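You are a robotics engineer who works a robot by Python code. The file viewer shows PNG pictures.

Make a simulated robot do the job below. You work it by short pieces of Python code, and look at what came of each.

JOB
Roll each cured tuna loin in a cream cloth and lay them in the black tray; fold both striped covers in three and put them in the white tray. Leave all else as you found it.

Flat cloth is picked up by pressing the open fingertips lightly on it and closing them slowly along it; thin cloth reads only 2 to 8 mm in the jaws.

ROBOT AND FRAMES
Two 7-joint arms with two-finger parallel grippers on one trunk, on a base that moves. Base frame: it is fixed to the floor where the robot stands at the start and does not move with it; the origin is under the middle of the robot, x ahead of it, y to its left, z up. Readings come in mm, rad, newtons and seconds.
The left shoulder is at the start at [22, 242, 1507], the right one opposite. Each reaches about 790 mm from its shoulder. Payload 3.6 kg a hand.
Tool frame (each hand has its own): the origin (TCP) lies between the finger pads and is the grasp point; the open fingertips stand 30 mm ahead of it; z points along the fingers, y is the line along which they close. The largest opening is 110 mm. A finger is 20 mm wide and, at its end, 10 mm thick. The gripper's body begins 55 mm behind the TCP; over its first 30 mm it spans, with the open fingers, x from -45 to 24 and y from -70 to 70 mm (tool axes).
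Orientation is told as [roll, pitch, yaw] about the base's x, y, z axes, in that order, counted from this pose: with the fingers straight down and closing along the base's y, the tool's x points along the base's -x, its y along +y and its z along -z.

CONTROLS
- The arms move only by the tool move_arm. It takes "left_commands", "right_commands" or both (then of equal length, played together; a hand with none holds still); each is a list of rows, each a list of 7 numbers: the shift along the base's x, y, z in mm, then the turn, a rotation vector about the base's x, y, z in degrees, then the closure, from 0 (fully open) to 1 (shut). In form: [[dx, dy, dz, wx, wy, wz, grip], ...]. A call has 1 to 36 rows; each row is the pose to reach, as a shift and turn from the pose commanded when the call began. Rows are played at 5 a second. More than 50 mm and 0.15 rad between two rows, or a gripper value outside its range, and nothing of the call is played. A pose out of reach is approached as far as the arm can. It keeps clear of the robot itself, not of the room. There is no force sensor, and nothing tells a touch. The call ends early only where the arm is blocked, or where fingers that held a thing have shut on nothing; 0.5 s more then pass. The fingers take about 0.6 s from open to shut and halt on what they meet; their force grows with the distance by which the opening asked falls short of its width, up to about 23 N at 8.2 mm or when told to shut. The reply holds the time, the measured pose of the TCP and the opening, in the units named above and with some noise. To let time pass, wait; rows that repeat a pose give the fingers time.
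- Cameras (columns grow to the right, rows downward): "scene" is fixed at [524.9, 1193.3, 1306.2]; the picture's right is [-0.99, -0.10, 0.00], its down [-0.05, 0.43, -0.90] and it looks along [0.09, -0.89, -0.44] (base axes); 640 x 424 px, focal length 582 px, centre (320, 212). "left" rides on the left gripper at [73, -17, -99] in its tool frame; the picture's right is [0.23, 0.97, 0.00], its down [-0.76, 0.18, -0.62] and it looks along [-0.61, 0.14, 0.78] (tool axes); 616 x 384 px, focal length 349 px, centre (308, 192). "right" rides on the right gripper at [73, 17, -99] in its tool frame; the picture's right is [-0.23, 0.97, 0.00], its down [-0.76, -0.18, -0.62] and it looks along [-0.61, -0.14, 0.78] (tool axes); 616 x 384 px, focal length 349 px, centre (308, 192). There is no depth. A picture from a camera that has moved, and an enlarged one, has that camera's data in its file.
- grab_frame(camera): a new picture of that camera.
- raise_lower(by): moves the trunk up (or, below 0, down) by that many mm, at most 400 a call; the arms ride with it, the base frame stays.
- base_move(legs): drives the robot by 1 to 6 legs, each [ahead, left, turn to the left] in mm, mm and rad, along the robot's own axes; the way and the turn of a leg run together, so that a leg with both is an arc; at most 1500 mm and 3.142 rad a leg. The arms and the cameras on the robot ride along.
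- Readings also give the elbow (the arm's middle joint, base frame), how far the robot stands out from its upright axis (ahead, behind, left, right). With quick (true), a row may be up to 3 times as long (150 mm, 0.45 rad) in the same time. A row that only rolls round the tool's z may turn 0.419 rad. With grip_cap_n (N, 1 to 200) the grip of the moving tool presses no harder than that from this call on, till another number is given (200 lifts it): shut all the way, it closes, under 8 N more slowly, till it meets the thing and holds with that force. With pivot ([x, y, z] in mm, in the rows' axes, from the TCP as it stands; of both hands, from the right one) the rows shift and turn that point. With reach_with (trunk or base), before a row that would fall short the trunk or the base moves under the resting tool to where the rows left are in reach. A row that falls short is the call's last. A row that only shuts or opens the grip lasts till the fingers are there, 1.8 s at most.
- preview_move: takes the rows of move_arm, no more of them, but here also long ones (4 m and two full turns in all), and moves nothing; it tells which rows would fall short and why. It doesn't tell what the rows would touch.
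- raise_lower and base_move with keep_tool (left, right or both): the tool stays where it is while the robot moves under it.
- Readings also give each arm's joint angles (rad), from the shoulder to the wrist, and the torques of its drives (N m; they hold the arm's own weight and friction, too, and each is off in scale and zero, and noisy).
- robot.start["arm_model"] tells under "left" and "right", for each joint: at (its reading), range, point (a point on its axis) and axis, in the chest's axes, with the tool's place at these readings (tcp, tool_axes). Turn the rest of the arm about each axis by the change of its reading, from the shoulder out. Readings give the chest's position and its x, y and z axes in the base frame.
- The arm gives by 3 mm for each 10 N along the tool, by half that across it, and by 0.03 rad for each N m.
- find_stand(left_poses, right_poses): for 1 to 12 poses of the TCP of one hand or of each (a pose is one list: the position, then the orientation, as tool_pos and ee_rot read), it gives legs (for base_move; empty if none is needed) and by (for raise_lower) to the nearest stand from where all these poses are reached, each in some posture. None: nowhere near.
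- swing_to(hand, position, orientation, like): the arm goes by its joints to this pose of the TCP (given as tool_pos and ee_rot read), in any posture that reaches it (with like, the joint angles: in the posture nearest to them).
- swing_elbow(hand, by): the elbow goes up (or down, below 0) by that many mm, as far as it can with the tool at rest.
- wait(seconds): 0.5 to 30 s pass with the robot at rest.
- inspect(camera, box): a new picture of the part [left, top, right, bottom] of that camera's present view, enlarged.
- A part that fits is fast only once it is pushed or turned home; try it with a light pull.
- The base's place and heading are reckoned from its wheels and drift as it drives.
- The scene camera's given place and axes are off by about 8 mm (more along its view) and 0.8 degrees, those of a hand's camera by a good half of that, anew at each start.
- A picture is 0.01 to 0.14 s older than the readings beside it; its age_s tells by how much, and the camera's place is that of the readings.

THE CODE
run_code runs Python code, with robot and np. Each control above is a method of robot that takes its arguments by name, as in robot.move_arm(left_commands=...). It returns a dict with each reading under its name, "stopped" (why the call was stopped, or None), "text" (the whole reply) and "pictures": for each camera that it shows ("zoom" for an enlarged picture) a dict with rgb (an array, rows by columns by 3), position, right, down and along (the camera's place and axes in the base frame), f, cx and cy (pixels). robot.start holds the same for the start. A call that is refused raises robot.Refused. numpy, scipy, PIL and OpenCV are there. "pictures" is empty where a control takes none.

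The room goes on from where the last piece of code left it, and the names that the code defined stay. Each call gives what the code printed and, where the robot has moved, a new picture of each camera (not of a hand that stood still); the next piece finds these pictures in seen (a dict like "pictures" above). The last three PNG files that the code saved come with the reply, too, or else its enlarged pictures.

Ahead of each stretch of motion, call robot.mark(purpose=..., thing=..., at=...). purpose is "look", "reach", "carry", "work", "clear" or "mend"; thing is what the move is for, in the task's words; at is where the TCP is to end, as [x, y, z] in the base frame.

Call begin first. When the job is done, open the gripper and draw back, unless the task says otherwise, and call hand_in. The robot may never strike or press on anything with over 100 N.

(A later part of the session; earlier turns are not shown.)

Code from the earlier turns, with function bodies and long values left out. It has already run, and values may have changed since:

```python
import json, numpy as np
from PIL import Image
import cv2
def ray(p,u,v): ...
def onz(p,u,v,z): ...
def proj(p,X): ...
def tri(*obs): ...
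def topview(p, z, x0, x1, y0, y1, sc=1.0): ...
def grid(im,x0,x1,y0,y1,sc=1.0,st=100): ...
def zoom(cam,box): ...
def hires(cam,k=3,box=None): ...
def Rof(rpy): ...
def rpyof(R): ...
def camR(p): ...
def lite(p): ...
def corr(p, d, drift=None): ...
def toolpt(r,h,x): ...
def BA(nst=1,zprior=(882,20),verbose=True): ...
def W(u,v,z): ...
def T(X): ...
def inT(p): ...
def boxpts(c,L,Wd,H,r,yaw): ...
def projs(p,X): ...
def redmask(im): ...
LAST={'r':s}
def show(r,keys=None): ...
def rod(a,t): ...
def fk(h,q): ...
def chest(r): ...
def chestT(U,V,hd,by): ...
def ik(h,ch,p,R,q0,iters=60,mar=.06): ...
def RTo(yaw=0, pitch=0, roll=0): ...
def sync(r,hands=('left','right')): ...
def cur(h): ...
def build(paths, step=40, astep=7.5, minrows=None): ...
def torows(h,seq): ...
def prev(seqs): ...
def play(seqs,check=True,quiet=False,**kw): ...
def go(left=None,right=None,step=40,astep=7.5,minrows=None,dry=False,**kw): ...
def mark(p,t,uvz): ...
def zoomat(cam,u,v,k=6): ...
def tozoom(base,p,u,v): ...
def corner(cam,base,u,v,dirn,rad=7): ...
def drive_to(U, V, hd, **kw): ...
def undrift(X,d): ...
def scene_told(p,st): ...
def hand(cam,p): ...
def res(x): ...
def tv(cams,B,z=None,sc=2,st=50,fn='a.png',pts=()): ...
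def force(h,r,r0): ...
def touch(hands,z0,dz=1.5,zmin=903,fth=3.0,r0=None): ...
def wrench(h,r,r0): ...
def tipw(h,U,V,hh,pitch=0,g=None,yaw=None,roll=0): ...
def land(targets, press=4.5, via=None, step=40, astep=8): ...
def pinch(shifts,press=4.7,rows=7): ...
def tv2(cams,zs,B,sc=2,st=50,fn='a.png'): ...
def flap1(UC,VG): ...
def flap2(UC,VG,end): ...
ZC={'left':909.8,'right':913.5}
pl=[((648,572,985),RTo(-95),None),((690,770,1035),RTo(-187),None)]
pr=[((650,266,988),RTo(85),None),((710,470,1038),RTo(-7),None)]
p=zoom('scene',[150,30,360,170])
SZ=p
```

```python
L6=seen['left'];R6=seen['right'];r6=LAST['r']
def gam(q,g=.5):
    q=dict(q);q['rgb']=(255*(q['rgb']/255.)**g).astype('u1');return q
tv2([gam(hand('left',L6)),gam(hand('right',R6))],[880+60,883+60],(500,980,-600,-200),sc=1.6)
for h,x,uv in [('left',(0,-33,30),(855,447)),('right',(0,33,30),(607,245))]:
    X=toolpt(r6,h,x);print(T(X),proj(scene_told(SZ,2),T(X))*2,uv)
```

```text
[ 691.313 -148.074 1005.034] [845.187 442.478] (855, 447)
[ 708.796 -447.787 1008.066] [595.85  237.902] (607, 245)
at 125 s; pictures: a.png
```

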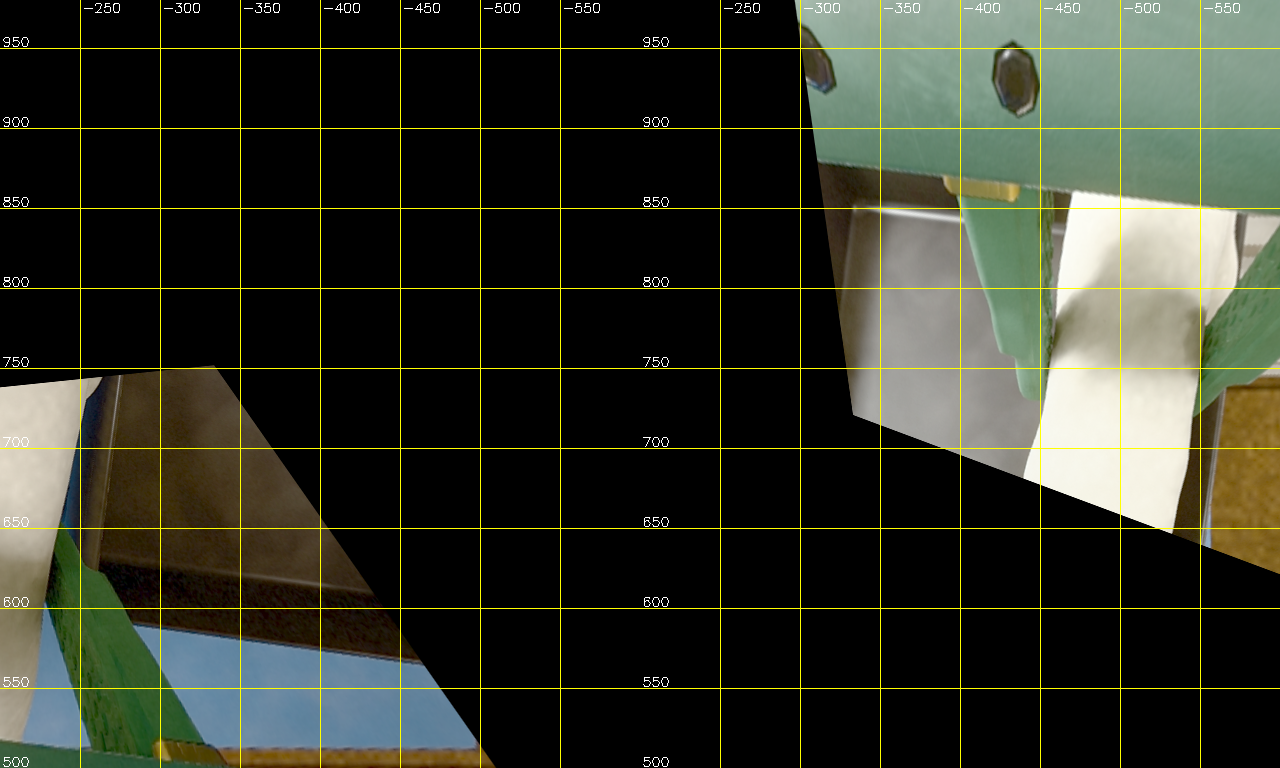

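```python
sync(LAST['r'])
def trayp(h,a,b,dz,C=(739.5,-420),ang=-7.7):
    t=np.radians(ang);return np.array([C[0]+a*np.cos(t)-b*np.sin(t),C[1]+a*np.sin(t)+b*np.cos(t),ZC[h]+dz])
def tuck(h,a,b,R,run=50,**kw):
    return [(trayp(h,a,b+run,85,**kw),R,None),(trayp(h,a,b+run,48,**kw),R,None),(trayp(h,a,b+run-8,25,**kw),R,None),(trayp(h,a,b+20,14,**kw),R,None),(trayp(h,a,b,8.5,**kw),R,None)]
pth=tuck('right',0,-85,RTo(-7.7))
mark('carry','cured tuna loin rolled in its cream cloth',pth[-1][0])
r=go(right=pth,step=[30,25,14,12,9])
p=zoom('scene',[150,50,360,190]);Image.fromarray(p['rgb']).save('a.png')
```

```text
t 127.6 stopped None
l: UVz[686.6, -180.4, 1035.2] rpyT[0.1, 0.1, 172.7] w49.9 elb[485.0, 13.0, 1147.0] q[1.05, 0.6, -0.9, 1.68, 2.03, -2.42, -1.48]
r: UVz[728.2, -504.1, 924.3] rpyT[0.1, -0.1, -7.6] w49.9 elb[453.0, -580.0, 1062.0] q[0.75, -0.13, -0.26, 1.17, 2.33, 2.35, 2.67]
base UV [ 194. -381.] hd -0.023 chest [ 223. -381. 1285.] trunk [-398.0, 365.0]
at 128 s; pictures: scene, right, a.png
```

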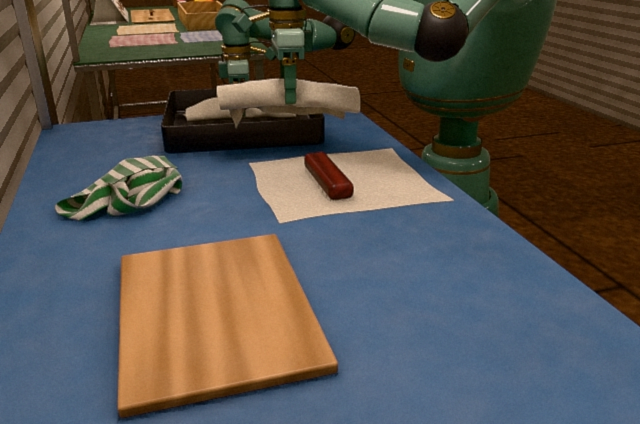

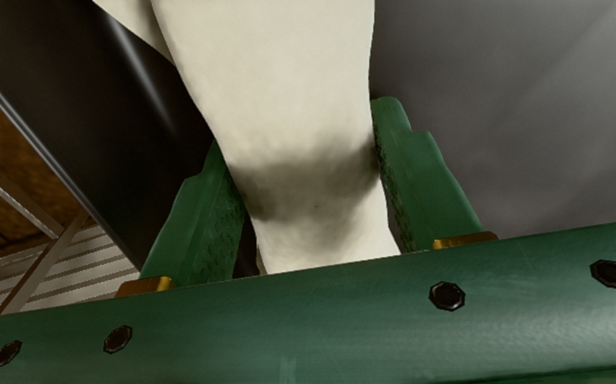

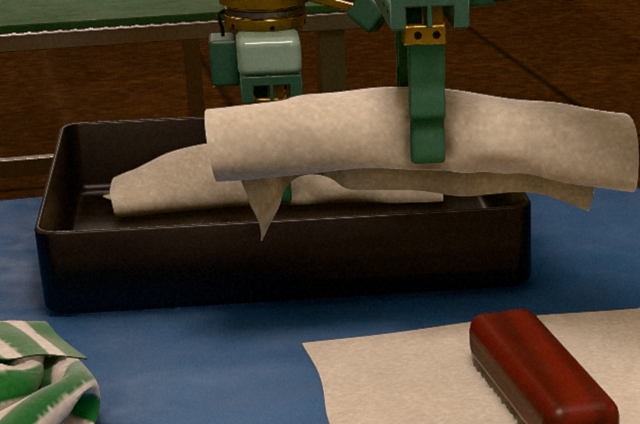

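```python
mark('clear','cured tuna loin rolled in its cream cloth',(690,-620,1010))
r=go(right=[(cur('right')+[0,0,2],None,64)],quiet=True)
r=go(right=[(cur('right')+[0,0,62],None,64),((680,-625,1005),RTo(30),64)],step=[25,40],astep=8.2)
pth=tuck('left',-8,-15,RTo(-187.7))
_=go(left=pth,step=[40,25,14,12,9],dry=True)
```

```text
t 130.5 stopped None
l: UVz[687.0, -180.1, 1034.9] rpyT[0.1, 0.1, 172.7] w49.9 elb[485.0, 13.0, 1147.0] q[1.05, 0.6, -0.9, 1.69, 2.03, -2.42, -1.48]
r: UVz[680.3, -624.4, 1005.6] rpyT[-0.0, 0.2, 30.1] w63.7 elb[443.0, -746.0, 1082.0] q[0.79, 0.43, -0.52, 1.64, 2.61, 2.84, 1.89]
base UV [ 194. -381.] hd -0.023 chest [ 223. -380. 1285.] trunk [-398.0, 365.0]
20 rows every row is in reach
at 131 s; pictures: scene, right
```

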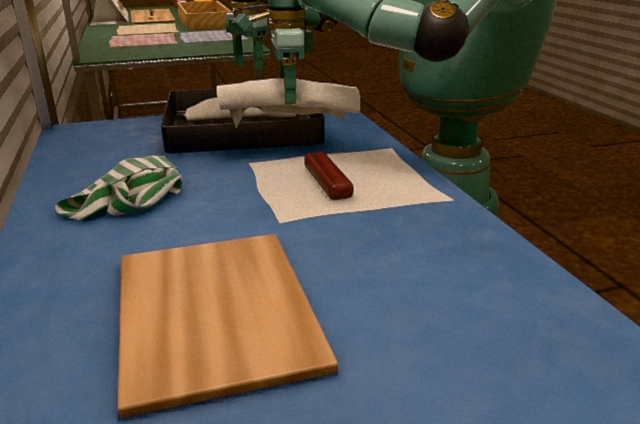

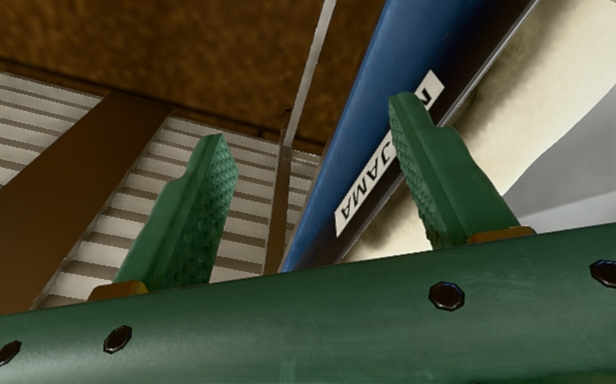

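```python
Rl=RTo(-187.7)
pth=[(trayp('left',-8,55,122),Rl,None)]+tuck('left',-8,-15,Rl,run=60)
pth[-1]=(pth[-1][0]+[0,0,1],Rl,None)
mark('carry','cured tuna loin rolled in its cream cloth',pth[-1][0])
r=go(left=pth,step=[36,25,25,14,12,9])
p=zoom('scene',[150,50,360,190]);Image.fromarray(p['rgb']).save('a.png')
```

```text
t 135.4 stopped None
l: UVz[729.3, -433.7, 920.3] rpyT[0.0, 0.1, 172.2] w49.9 elb[511.0, -246.0, 1151.0] q[1.13, -0.25, -1.03, 0.62, 1.33, -1.81, -1.93]
r: UVz[679.9, -625.1, 1004.9] rpyT[0.0, 0.0, 30.1] w63.7 elb[442.0, -745.0, 1081.0] q[0.79, 0.43, -0.51, 1.64, 2.61, 2.83, 1.89]
base UV [ 194. -381.] hd -0.023 chest [ 223. -381. 1285.] trunk [-398.0, 365.0]
at 135 s; pictures: scene, left, a.png
```

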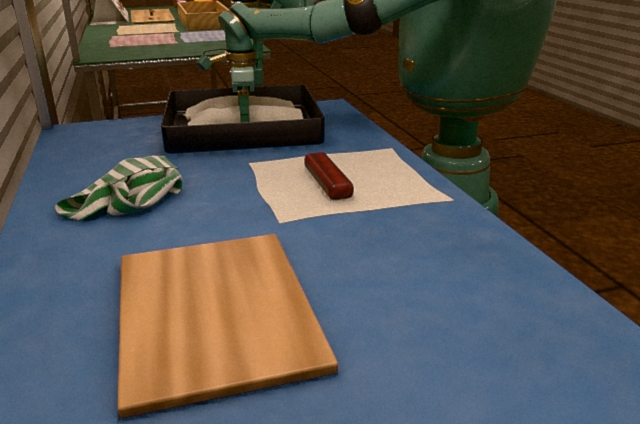

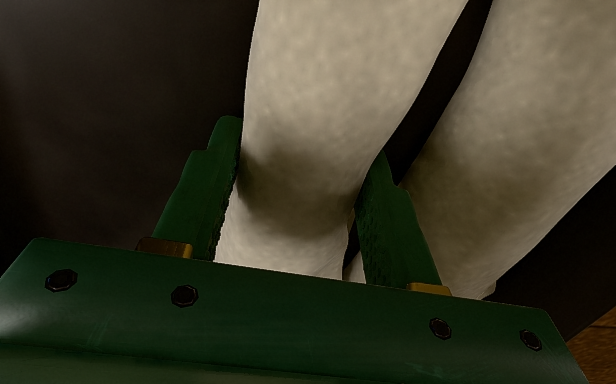

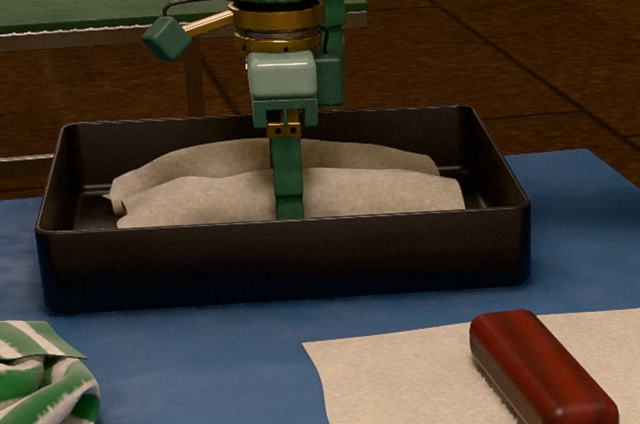

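```python
mark('clear','cured tuna loin rolled in its cream cloth',(725,-271,1000))
r=go(left=[(cur('left')+[0,1,1],None,62)],quiet=True)
r=go(left=[(cur('left')+[-3,2,60],None,62),((722,-271,1002),RTo(-90),38)],right=[((690,-615,1005),RTo(45),55),((722,-491,1003),RTo(90),38)],step=[25,40],astep=8.2,quiet=True)
L7=robot.grab_frame(camera='left')['pictures']['left'];Image.fromarray(L7['rgb']).save('a.png')
mark('reach','cream cloth',(750,35,909))
r=drive_to(196,-50,-0.02)
L4=robot.grab_frame(camera='left')['pictures']['left'];R4=robot.grab_frame(camera='right')['pictures']['right']
tv2([hand('left',L4),hand('right',R4)],[ZC['left']-30.5,ZC['right']-30.5],(440,1000,-220,120),sc=1.7,fn='b.png')
```

```text
t 142.2 stopped None
l: UVz[725.1, 53.2, 1001.9] rpyT[-0.1, 0.1, -89.9] w39.7 elb[519.0, 248.0, 1132.0] q[1.07, 0.3, -0.94, 1.38, 1.79, -2.34, 0.13]
r: UVz[725.9, -166.4, 1003.0] rpyT[0.1, -0.1, 90.0] w37.4 elb[495.0, -315.0, 1101.0] q[0.95, 0.09, -0.65, 1.32, 2.66, 2.61, 1.13]
base UV [196. -59.] hd -0.023 chest [ 227.  -57. 1284.] trunk [-398.0, 365.0]
at 142 s; pictures: scene, right, left, a.png, b.png
```

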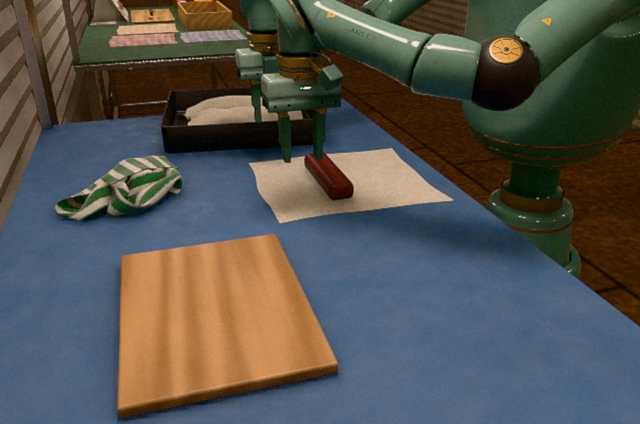

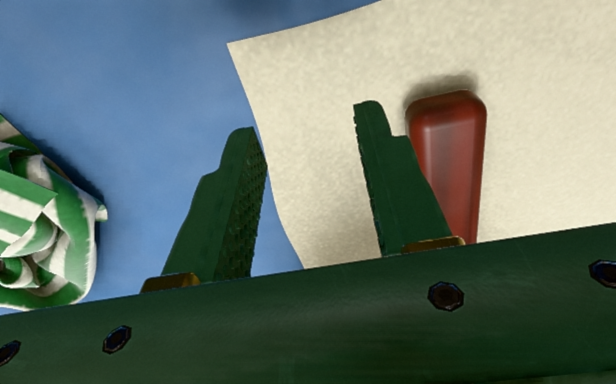

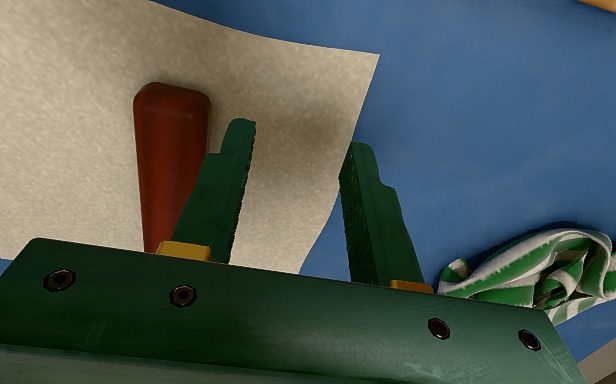

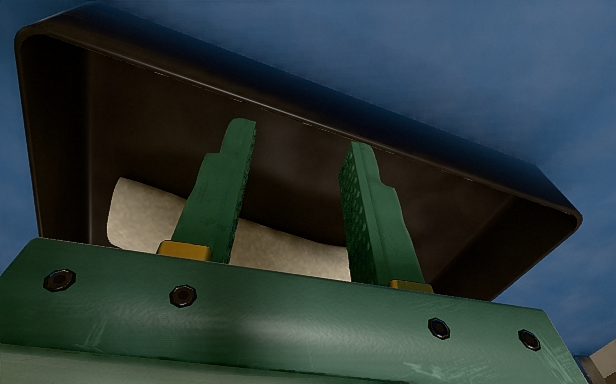

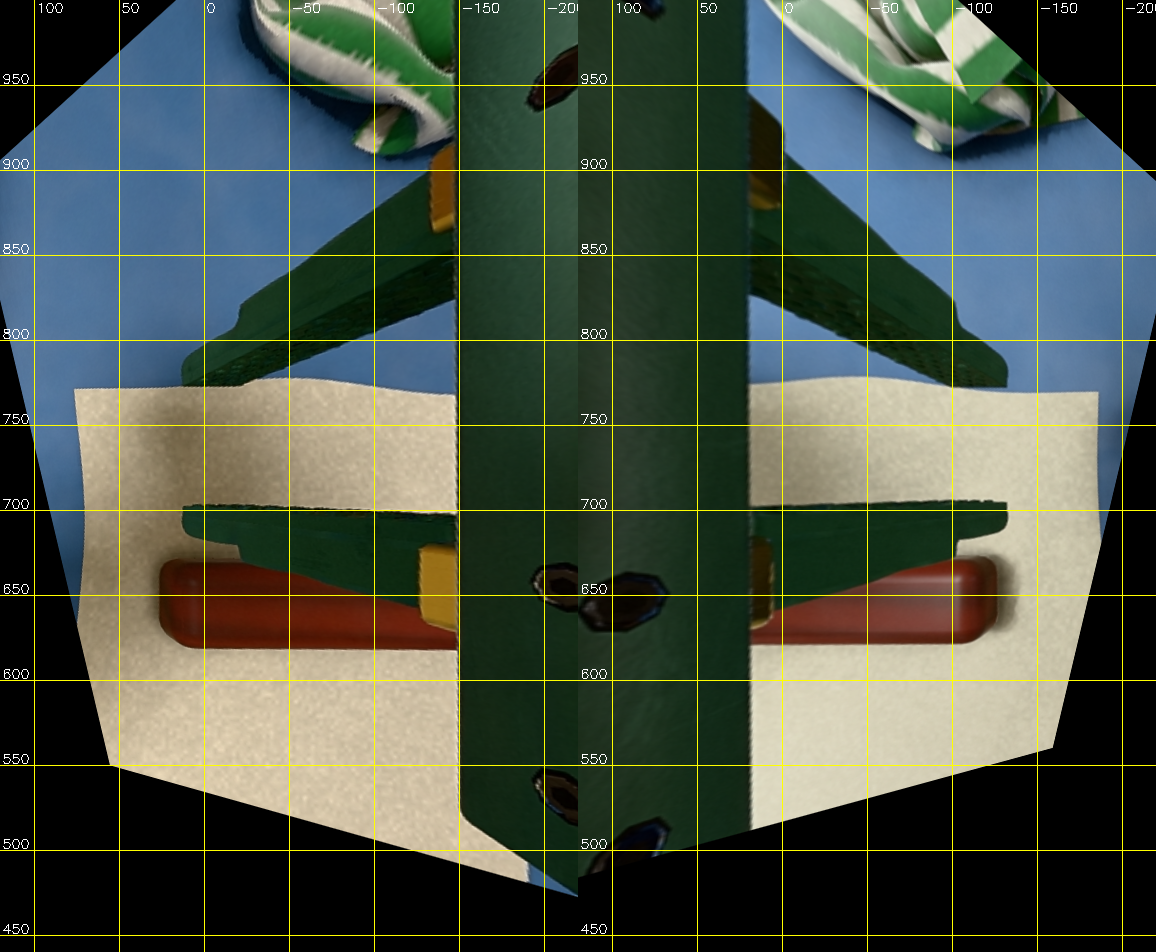

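```python
sync(LAST['r'])
ZC={'left':909.3,'right':913.7}
mark('reach','cream cloth',(748,28,909))
r=land({'left':(748,28,RTo(-90,-.2),38),'right':(745,-138,RTo(90,-.2),38)})
mark('work','cream cloth',(732,28,909))
r=pinch({'left':(-17,0),'right':(-17,0)})
```

```text
t 144.5 stopped None
l: UVz[747.8, 28.4, 909.2] rpyT[0.2, -0.1, -90.1] w38.4 elb[511.0, 194.0, 1108.0] q[0.99, 0.12, -0.92, 1.02, 1.39, -1.97, -0.25]
r: UVz[744.3, -136.8, 913.7] rpyT[-0.3, 0.1, 90.1] w37.8 elb[474.0, -238.0, 1083.0] q[0.84, -0.18, -0.34, 0.96, 2.5, 2.16, 1.18]
base UV [196. -59.] hd -0.023 chest [ 225.  -57. 1284.] trunk [-398.0, 365.0]
left meas z 909.2 pressed 4.4
right meas z 913.7 pressed 4.5
t 146.9 stopped None
l: UVz[731.4, 27.2, 909.4] rpyT[0.6, -0.2, -90.1] w1.9 elb[502.0, 207.0, 1097.0] q[0.95, 0.16, -0.93, 1.14, 1.41, -2.02, -0.17]
r: UVz[728.7, -136.1, 913.6] rpyT[-0.6, -0.3, 90.1] w2.2 elb[460.0, -244.0, 1067.0] q[0.78, -0.16, -0.38, 1.09, 2.47, 2.24, 1.16]
base UV [196. -59.] hd -0.023 chest [ 225.  -57. 1284.] trunk [-398.0, 365.0]
at 147 s; pictures: scene, right, left
```

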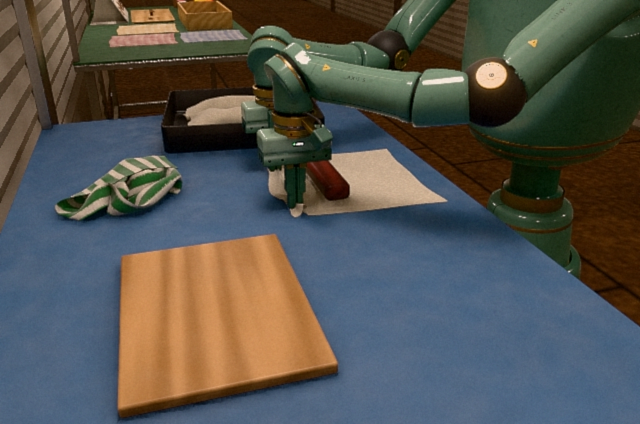

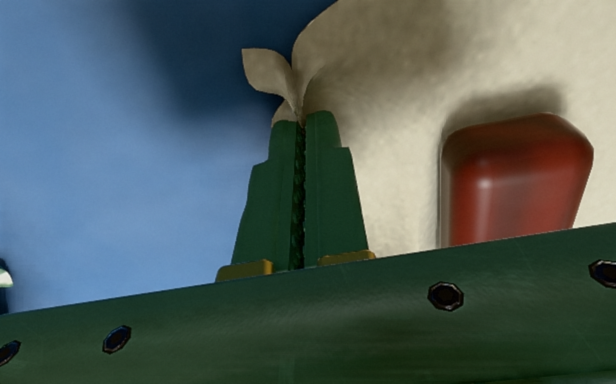

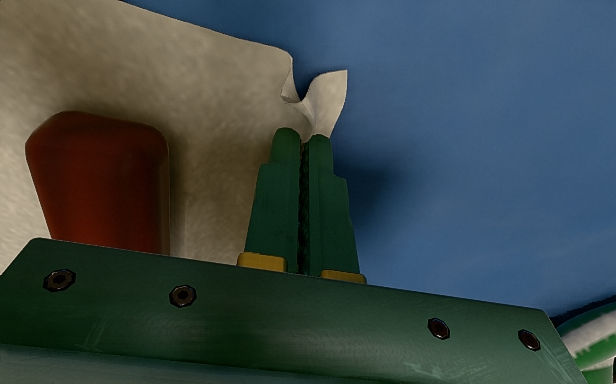

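```python
r=flap1({'left':653,'right':652},{'left':28,'right':-137})
L4=robot.grab_frame(camera='left')['pictures']['left'];R4=robot.grab_frame(camera='right')['pictures']['right']
tv2([hand('left',L4),hand('right',R4)],[ZC['left']-30.5,ZC['right']-30.5],(440,760,-220,120),sc=1.7)
```

```text
t 151.6 stopped None
l: UVz[564.1, 29.0, 945.6] rpyT[22.1, -0.1, -90.1] w36.8 elb[414.0, 295.0, 1039.0] q[0.61, 0.46, -1.1, 2.18, 1.19, -2.31, 0.51]
r: UVz[562.7, -136.6, 949.7] rpyT[-22.1, -0.1, 89.9] w37.1 elb[319.0, -318.0, 981.0] q[0.26, 0.12, -0.73, 2.15, 2.14, 2.47, 1.31]
base UV [196. -59.] hd -0.023 chest [ 226.  -56. 1285.] trunk [-398.0, 365.0]
at 152 s; pictures: scene, right, left, a.png
```

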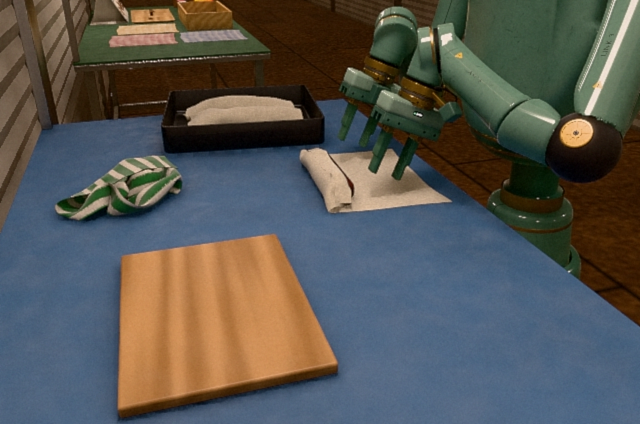

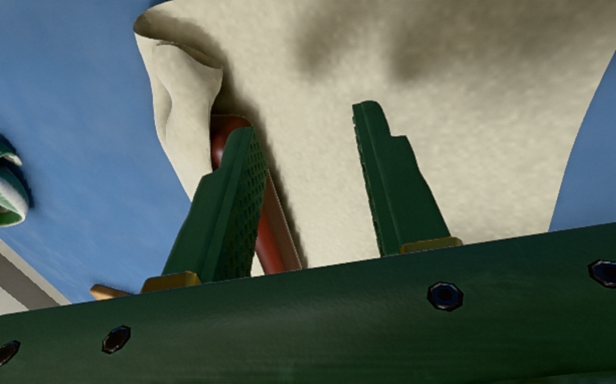

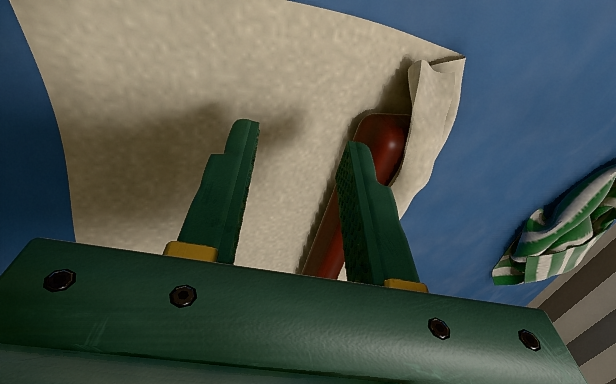

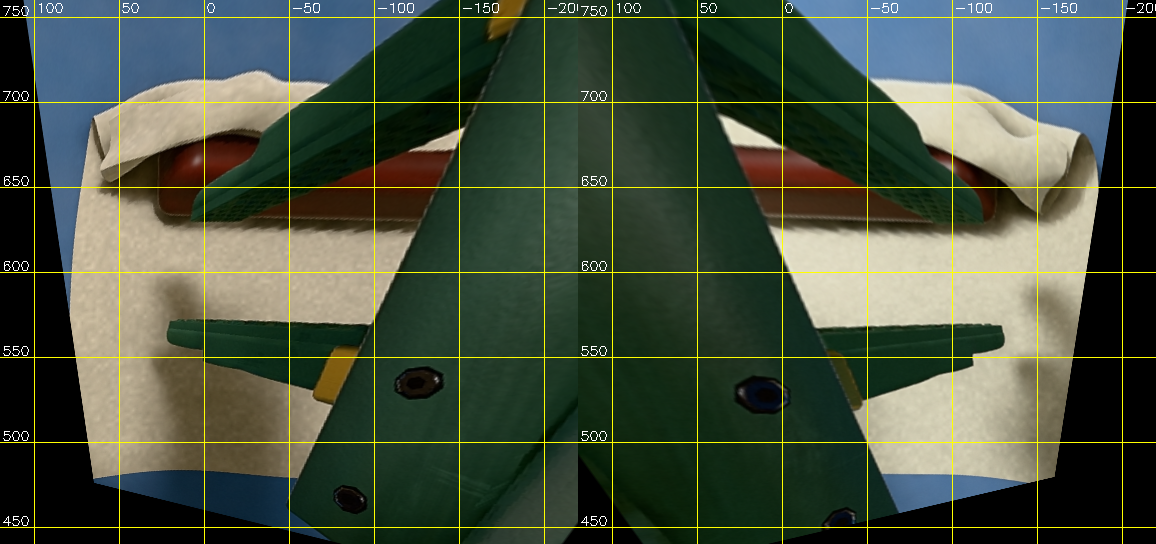

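```python
ZC={'left':910.5,'right':913.2}
mark('reach','cream cloth',(507,32,910))
r=land({'left':(507,32,RTo(-90),38),'right':(502,-134,RTo(90),38)})
mark('work','cream cloth',(524,32,910))
r=pinch({'left':(17,0),'right':(17,0)})
```

```text
t 153.2 stopped None
l: UVz[506.9, 32.8, 910.7] rpyT[0.0, -0.3, -90.0] w37.1 elb[404.0, 297.0, 1034.0] q[0.57, 0.46, -1.06, 2.1, 1.6, -2.4, 0.6]
r: UVz[501.9, -134.0, 913.1] rpyT[-0.0, -0.2, 90.1] w36.8 elb[350.0, -356.0, 995.0] q[0.38, 0.25, -0.87, 2.07, 2.36, 2.79, 1.36]
base UV [196. -59.] hd -0.023 chest [ 225.  -56. 1284.] trunk [-398.0, 365.0]
left meas z 910.7 pressed 4.7
right meas z 913.1 pressed 4.4
t 155.4 stopped None
l: UVz[522.5, 32.0, 911.0] rpyT[-0.2, -0.3, -89.9] w5.4 elb[408.0, 290.0, 1034.0] q[0.58, 0.44, -1.03, 2.05, 1.61, -2.4, 0.56]
r: UVz[517.3, -133.3, 913.2] rpyT[0.2, -0.1, 90.1] w1.9 elb[358.0, -349.0, 997.0] q[0.4, 0.22, -0.84, 2.01, 2.38, 2.77, 1.33]
base UV [196. -59.] hd -0.023 chest [ 224.  -56. 1285.] trunk [-398.0, 365.0]
at 156 s; pictures: scene, right, left
```

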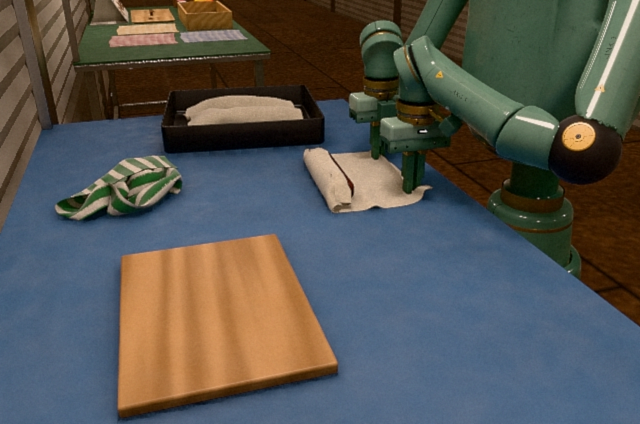

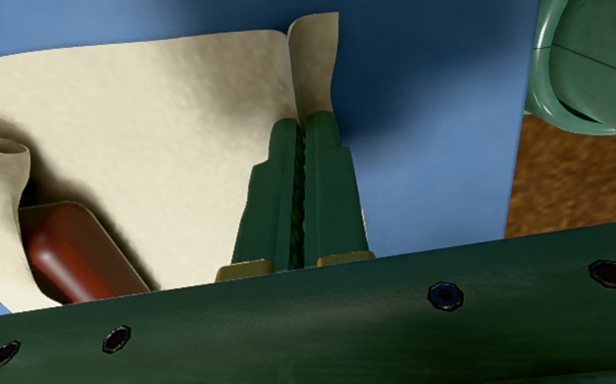

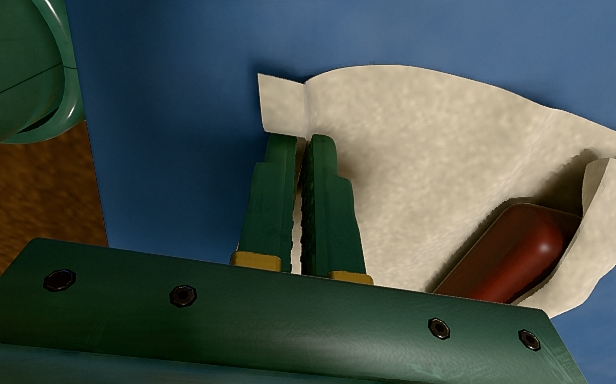

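```python
ZC={'left':910.3,'right':913.3}
r=flap2({'left':648,'right':645},{'left':29,'right':-136},{'left':((720,130,1010),RTo(-90),38),'right':((652,-75,995),RTo(90),78)})
R5=robot.grab_frame(camera='right')['pictures']['right']
Image.fromarray(grid(topview(hand('right',R5),ZC['right']-30+20,560,760,-220,120,sc=2.5),560,760,-220,120,sc=2.5,st=25)).save('a.png')
```

```text
1.9 1.9
t 161.8 stopped None
l: UVz[720.2, 131.3, 1009.9] rpyT[0.2, -0.2, -90.1] w37.8 elb[498.0, 306.0, 1135.0] q[1.03, 0.49, -0.87, 1.5, 1.86, -2.35, 0.06]
r: UVz[652.2, -74.5, 995.2] rpyT[-0.2, -0.1, 89.9] w78.1 elb[469.0, -269.0, 1071.0] q[0.83, -0.05, -0.76, 1.51, 2.38, 2.86, 1.15]
base UV [196. -59.] hd -0.023 chest [ 226.  -56. 1285.] trunk [-398.0, 365.0]
at 162 s; pictures: scene, right, left, a.png
```

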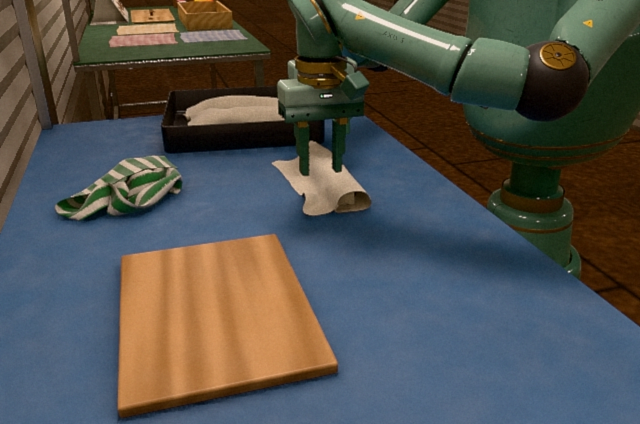

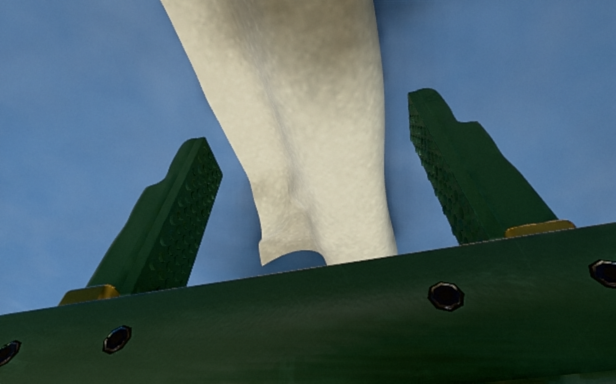

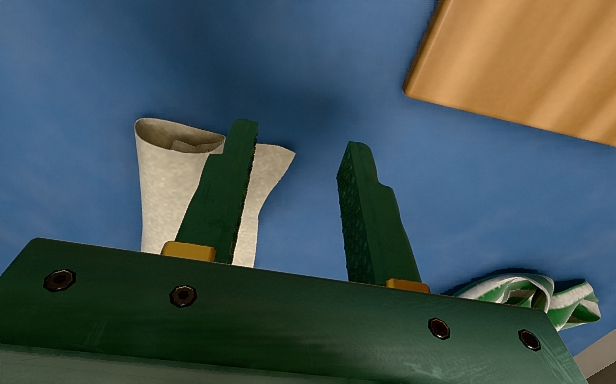

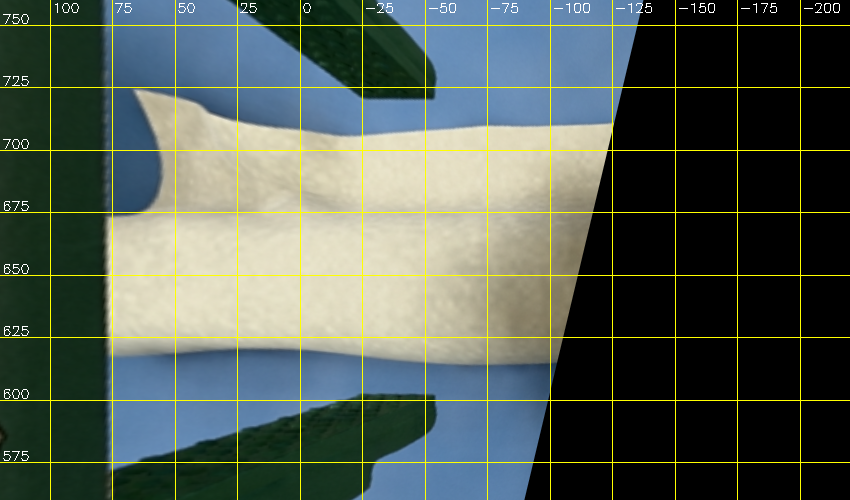

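```python
ZC={'left':909.8,'right':913.5}
mark('reach','cured tuna loin rolled in its cream cloth',(646,-51,918))
r=go(right=[((646,-53,958),RTo(90),78),((646,-51,ZC['right']+5),RTo(90),78)],step=[30,16],quiet=True)
r=go(right=[(None,None,0)],grip_cap_n=9,quiet=True);print(r['right_gripper_width']);assert 44<r['right_gripper_width']<58
mark('carry','cured tuna loin rolled in its cream cloth',trayp('right',-3,55,9))
r=go(right=[((648,-55,990),RTo(84),None),((690,-170,1040),RTo(35),None),(trayp('right',-3,100,122),RTo(-7.7),None)],step=[22,40,40],astep=8.2)
R6=robot.grab_frame(camera='right')['pictures']['right']
tv2([gam(hand('right',R6)),gam(hand('right',R6))],[883+60,883+20],(600,980,-560,-200),sc=1.6)
```

```text
49.9
t 168.7 stopped None
l: UVz[721.0, 130.3, 1009.6] rpyT[0.1, -0.1, -90.1] w37.8 elb[499.0, 306.0, 1134.0] q[1.03, 0.49, -0.88, 1.5, 1.87, -2.35, 0.06]
r: UVz[750.1, -321.2, 1035.5] rpyT[-0.3, 0.0, -7.6] w49.9 elb[490.0, -390.0, 1117.0] q[0.98, 0.32, -0.43, 1.3, 2.51, 2.79, 2.37]
base UV [196. -59.] hd -0.023 chest [ 227.  -57. 1284.] trunk [-398.0, 365.0]
at 169 s; pictures: scene, right, a.png
```

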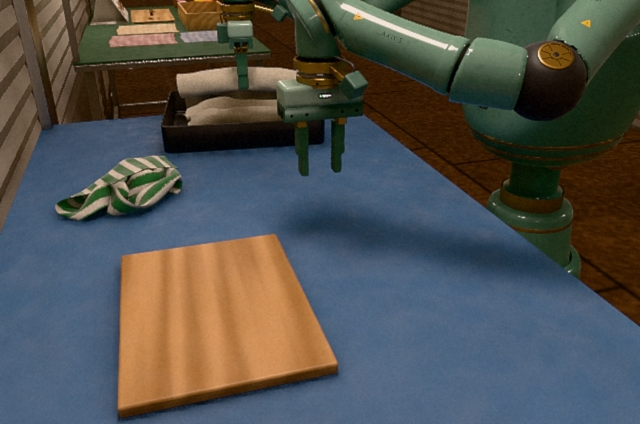

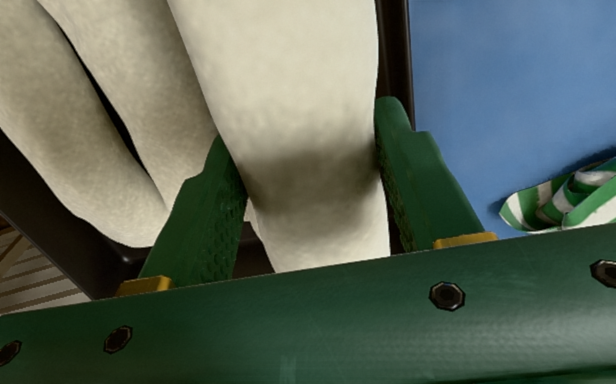

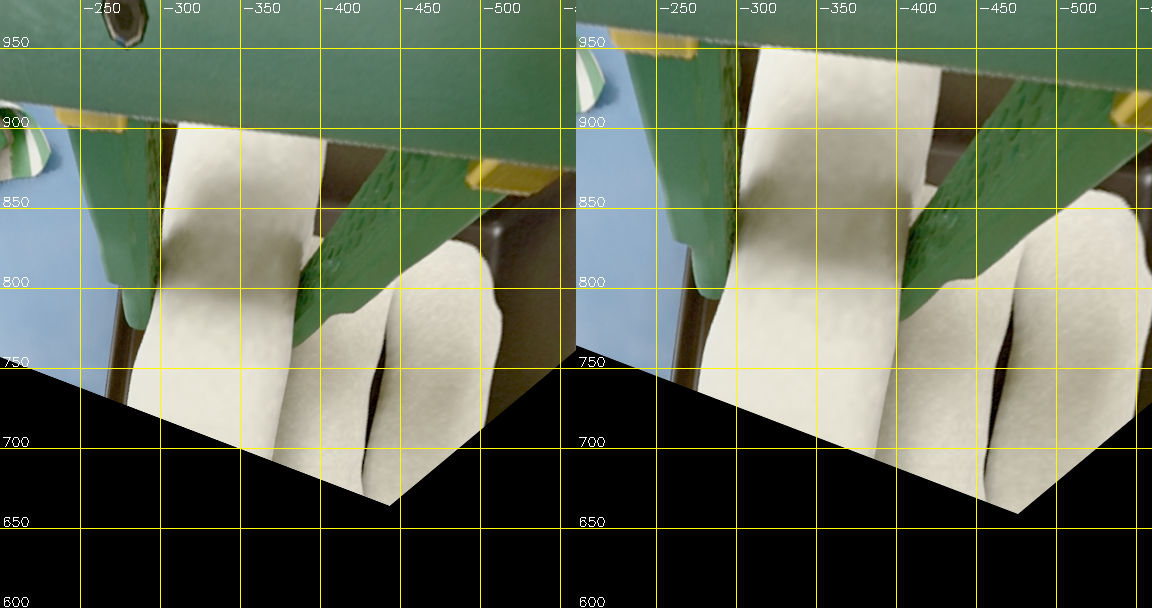

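```python
Rr=RTo(-7.7);Ct=(740,-413)
pth=tuck('right',-3,54,Rr,run=42,C=Ct);pth[3]=(trayp('right',-3,70,15,C=Ct),Rr,None);pth[-1]=(pth[-1][0]+[0,0,1.5],Rr,None)
r=go(right=pth,step=[30,25,14,11,8],quiet=True);print(r['right_tool_pos'][2],cur('right'))
mark('clear','cured tuna loin rolled in its cream cloth',(735,-340,1030))
r=go(right=[(cur('right')+[0,1,1],None,62)],quiet=True)
r=go(right=[(cur('right')+[0,2,55],None,62),((745,-345,1035),RTo(-7.7),62)],step=[25,35])
p=zoom('scene',[150,60,340,186]);Image.fromarray(p['rgb']).save('a.png')
```

```text
923.6 [ 744.262 -359.085  923.5  ]
t 174.3 stopped None
l: UVz[720.7, 130.3, 1009.7] rpyT[0.1, -0.1, -90.1] w37.8 elb[499.0, 306.0, 1134.0] q[1.03, 0.49, -0.88, 1.5, 1.87, -2.35, 0.06]
r: UVz[745.1, -345.1, 1035.4] rpyT[-0.3, 0.0, -7.6] w61.8 elb[484.0, -396.0, 1111.0] q[0.94, 0.33, -0.36, 1.32, 2.37, 2.88, 2.21]
base UV [196. -59.] hd -0.023 chest [ 227.  -57. 1284.] trunk [-398.0, 365.0]
at 174 s; pictures: scene, right, a.png
```

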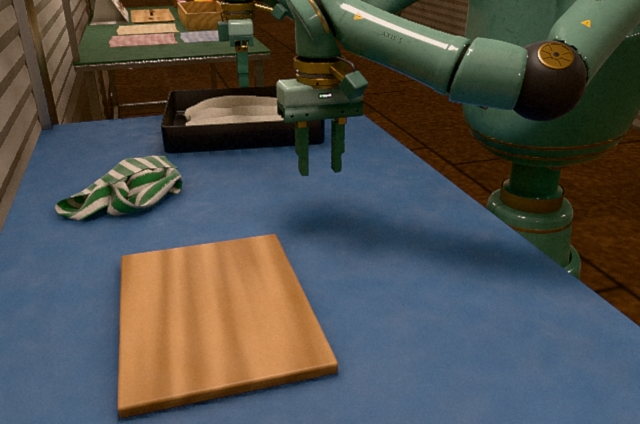

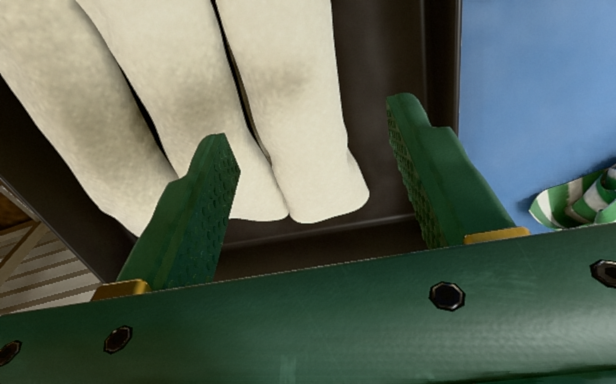

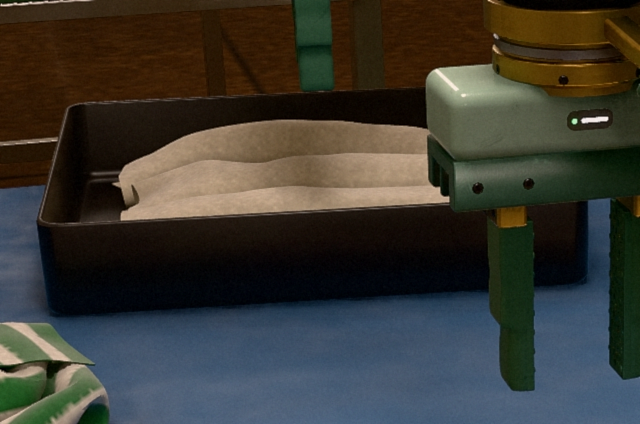

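```python
GS=zoom('scene',[90,140,197,211]);GR=zoom('right',[490,130,616,245]);GL=zoom('left',[440,240,616,350])
print({k:v for k,v in lite(GR).items()},GR['rgb'].shape)
Image.fromarray(gam(GS,.8)['rgb']).resize((1280,848),Image.LANCZOS).save('a.png');Image.fromarray(gam(GR,.8)['rgb']).save('b.png');Image.fromarray(gam(GL,.7)['rgb']).save('c.png')
```

```text
{'position': array([ 745.1,  -26.2, 1133.7]), 'right': array([-0.043,  0.999, -0.005]), 'down': array([0.78 , 0.037, 0.625]), 'along': array([ 0.624,  0.022, -0.781]), 'f': 1166.0, 'cx': -412.5, 'cy': 207.0, 'age_s': 0.053} (384, 616, 3)
at 174 s; pictures: a.png, b.png, c.png
```

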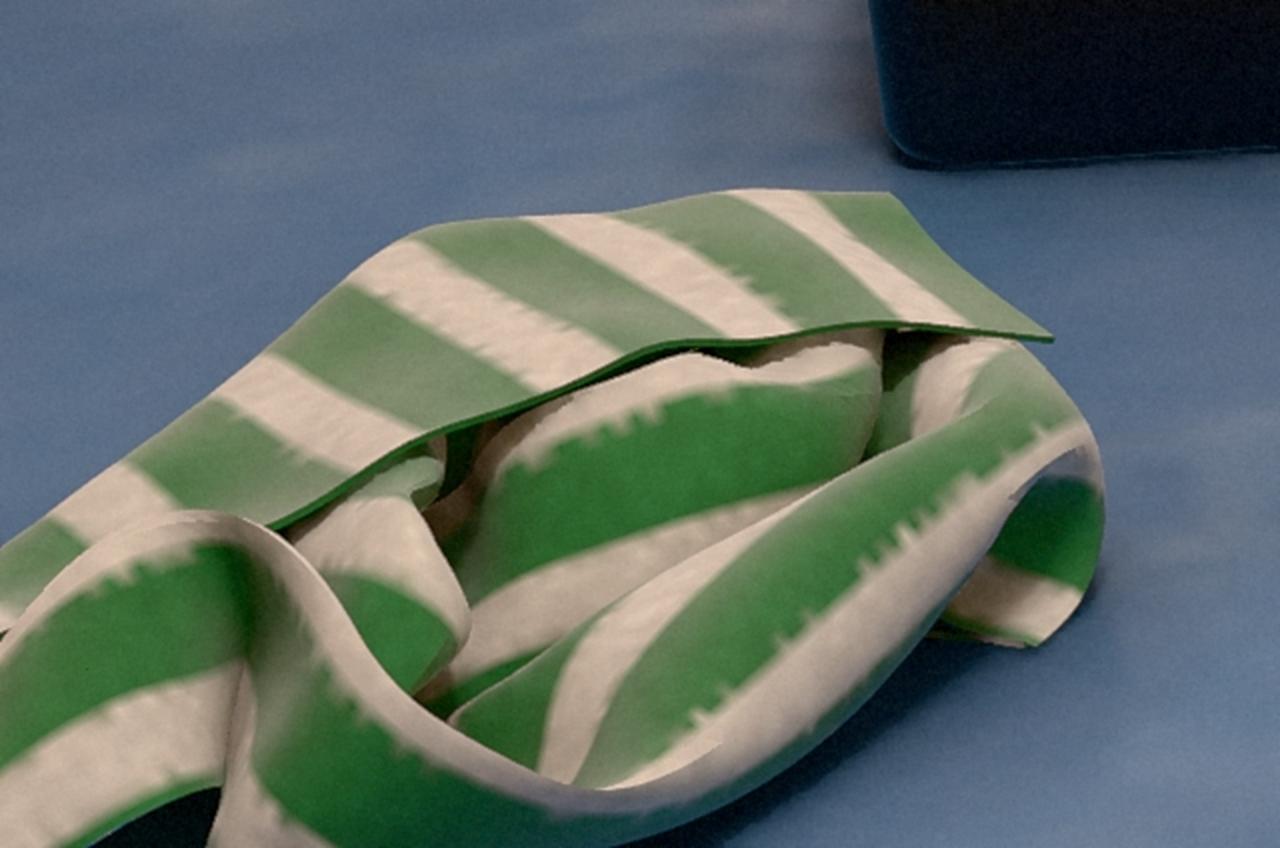

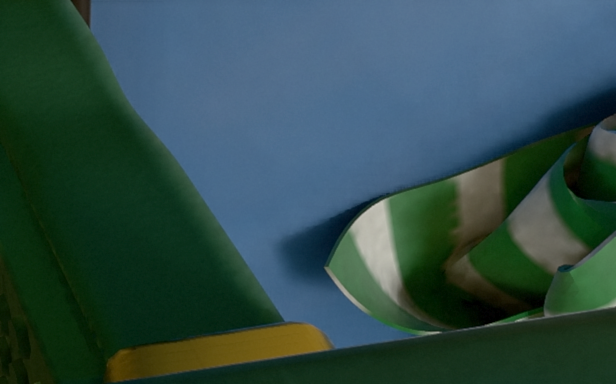

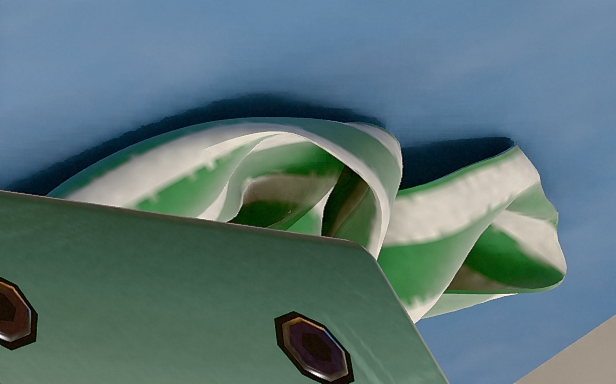

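```python
def Rax(z,x):
    z=np.array(z,float);z/=np.linalg.norm(z);x=np.array(x,float);x=x-z*(x@z);x/=np.linalg.norm(x);return np.stack([x,np.cross(z,x),z],1)
def dirv(az,el): az,el=np.radians([az,el]);return np.array([np.cos(az)*np.cos(el),np.sin(az)*np.cos(el),-np.sin(el)])
Rp=Rax(dirv(10,38),[0,-1,0]);tip=np.array([830,-185,990.])
mark('reach','green striped cover',(915,-140,935))
r=go(right=[(tip-30*Rp[:,2],Rp,45)],astep=8.2)
```

```text
t 177.5 stopped None
l: UVz[720.8, 130.4, 1009.8] rpyT[0.1, -0.1, -90.1] w37.8 elb[499.0, 306.0, 1134.0] q[1.03, 0.49, -0.88, 1.5, 1.87, -2.35, 0.06]
r: UVz[807.0, -188.6, 1009.2] rpyT[-52.0, -4.6, 96.2] w44.8 elb[413.0, -326.0, 1022.0] q[0.57, 0.12, -0.43, 1.63, 2.83, 1.36, 1.57]
base UV [196. -59.] hd -0.023 chest [ 227.  -56. 1284.] trunk [-398.0, 365.0]
at 177 s; pictures: scene, right
```

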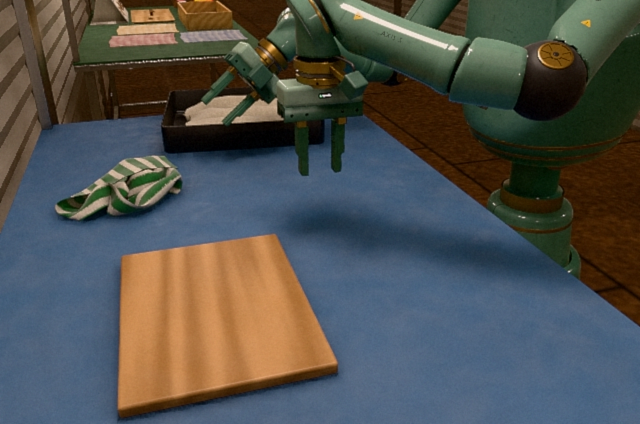

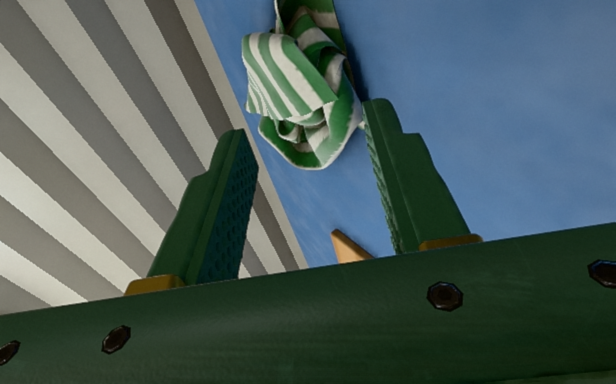

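```python
def upright(q,centre,size=900,fov=None,span=300):
    # re-project camera picture q (table frame) to a level virtual camera aimed at centre
    o=q['position'];a=np.array(centre,float)-o;d=np.linalg.norm(a);a/=d
    rr=np.cross(a,[0,0,1.]);rr/=np.linalg.norm(rr);dn=np.cross(a,rr)
    f=size*d/span;Hh=int(size*.75)
    v=dict(position=o,right=rr,down=dn,along=a,f=f,cx=size/2,cy=Hh/2)
    U,V=np.meshgrid(np.arange(size)+.5,np.arange(Hh)+.5)
    D=a+((U-v['cx'])/f)[...,None]*rr+((V-v['cy'])/f)[...,None]*dn
    zz=D@q['along'];u=q['cx']+q['f']*(D@q['right'])/zz;w=q['cy']+q['f']*(D@q['down'])/zz;u[zz<=0]=-9
    v['rgb']=cv2.remap(np.ascontiguousarray(q['rgb']),(u-.5).astype('f4'),(w-.5).astype('f4'),cv2.INTER_CUBIC);return v
GR=hand('right',zoom('right',[160,0,450,180]))
G1=upright(GR,(970,-130,915),span=280);Image.fromarray(gam(G1,.8)['rgb']).save('a.png')
```

```text
at 177 s; pictures: a.png
```

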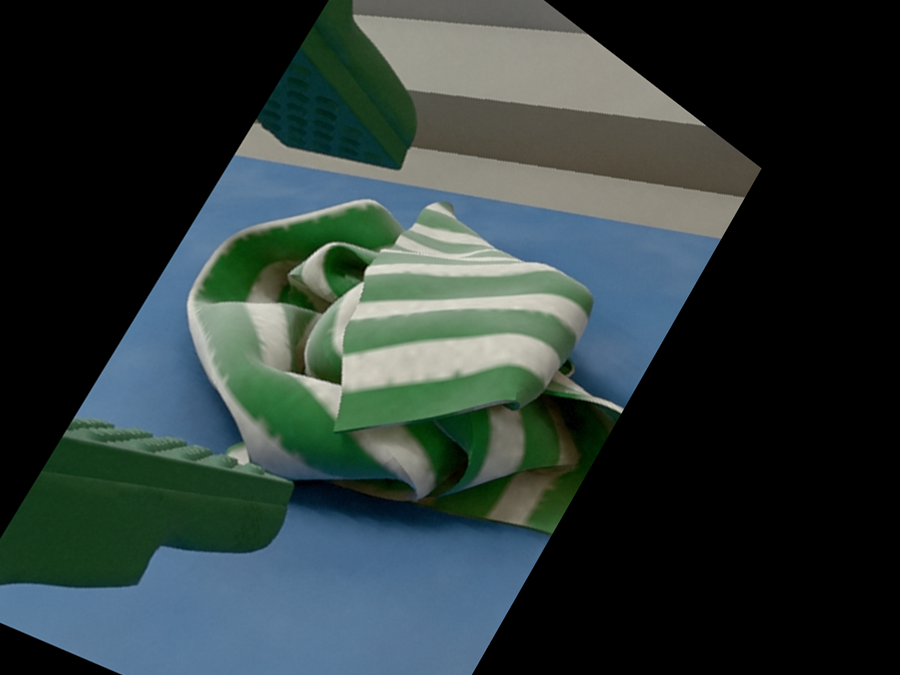

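```python
r8=LAST['r']
def tips(r,h):
    w=r[h+'_gripper_width']/2;return [((x,sg),T(toolpt(r,h,(x,sg*w,30)))) for sg in(-1,1) for x in(-10,10)]
Z1=zoom('scene',[190,80,350,186]);q=scene_told(Z1,2);v=cv2.resize(gam(Z1,.7)['rgb'],None,fx=2,fy=2,interpolation=cv2.INTER_CUBIC)
for h in('left','right'):
    for k,X in tips(r8,h):
        uv=proj(q,X)*2;print(h,k,uv.round());cv2.circle(v,tuple(int(a) for a in uv),2,(255,255,0),-1)
Image.fromarray(v).save('a.png')
Sg=scene_told(GS,2)
print(tri((Sg,1053/2,340/2),(G1,335,431)),tri((Sg,890/2,192/2),(G1,518,408)))
```

```text
left (-10, -1) [1115.  696.]
left (10, -1) [1150.  735.]
left (-10, 1) [915. 719.]
left (10, 1) [946. 759.]
right (-10, -1) [109. 194.]
right (10, -1) [ 89. 180.]
right (-10, 1) [244. 334.]
right (10, 1) [223. 317.]
(array([ 905.657, -129.97 ,  911.673]), [3.3, 3.3]) (array([ 924.493, -173.941,  921.974]), [2.9, 2.9])
at 177 s; pictures: a.png
```

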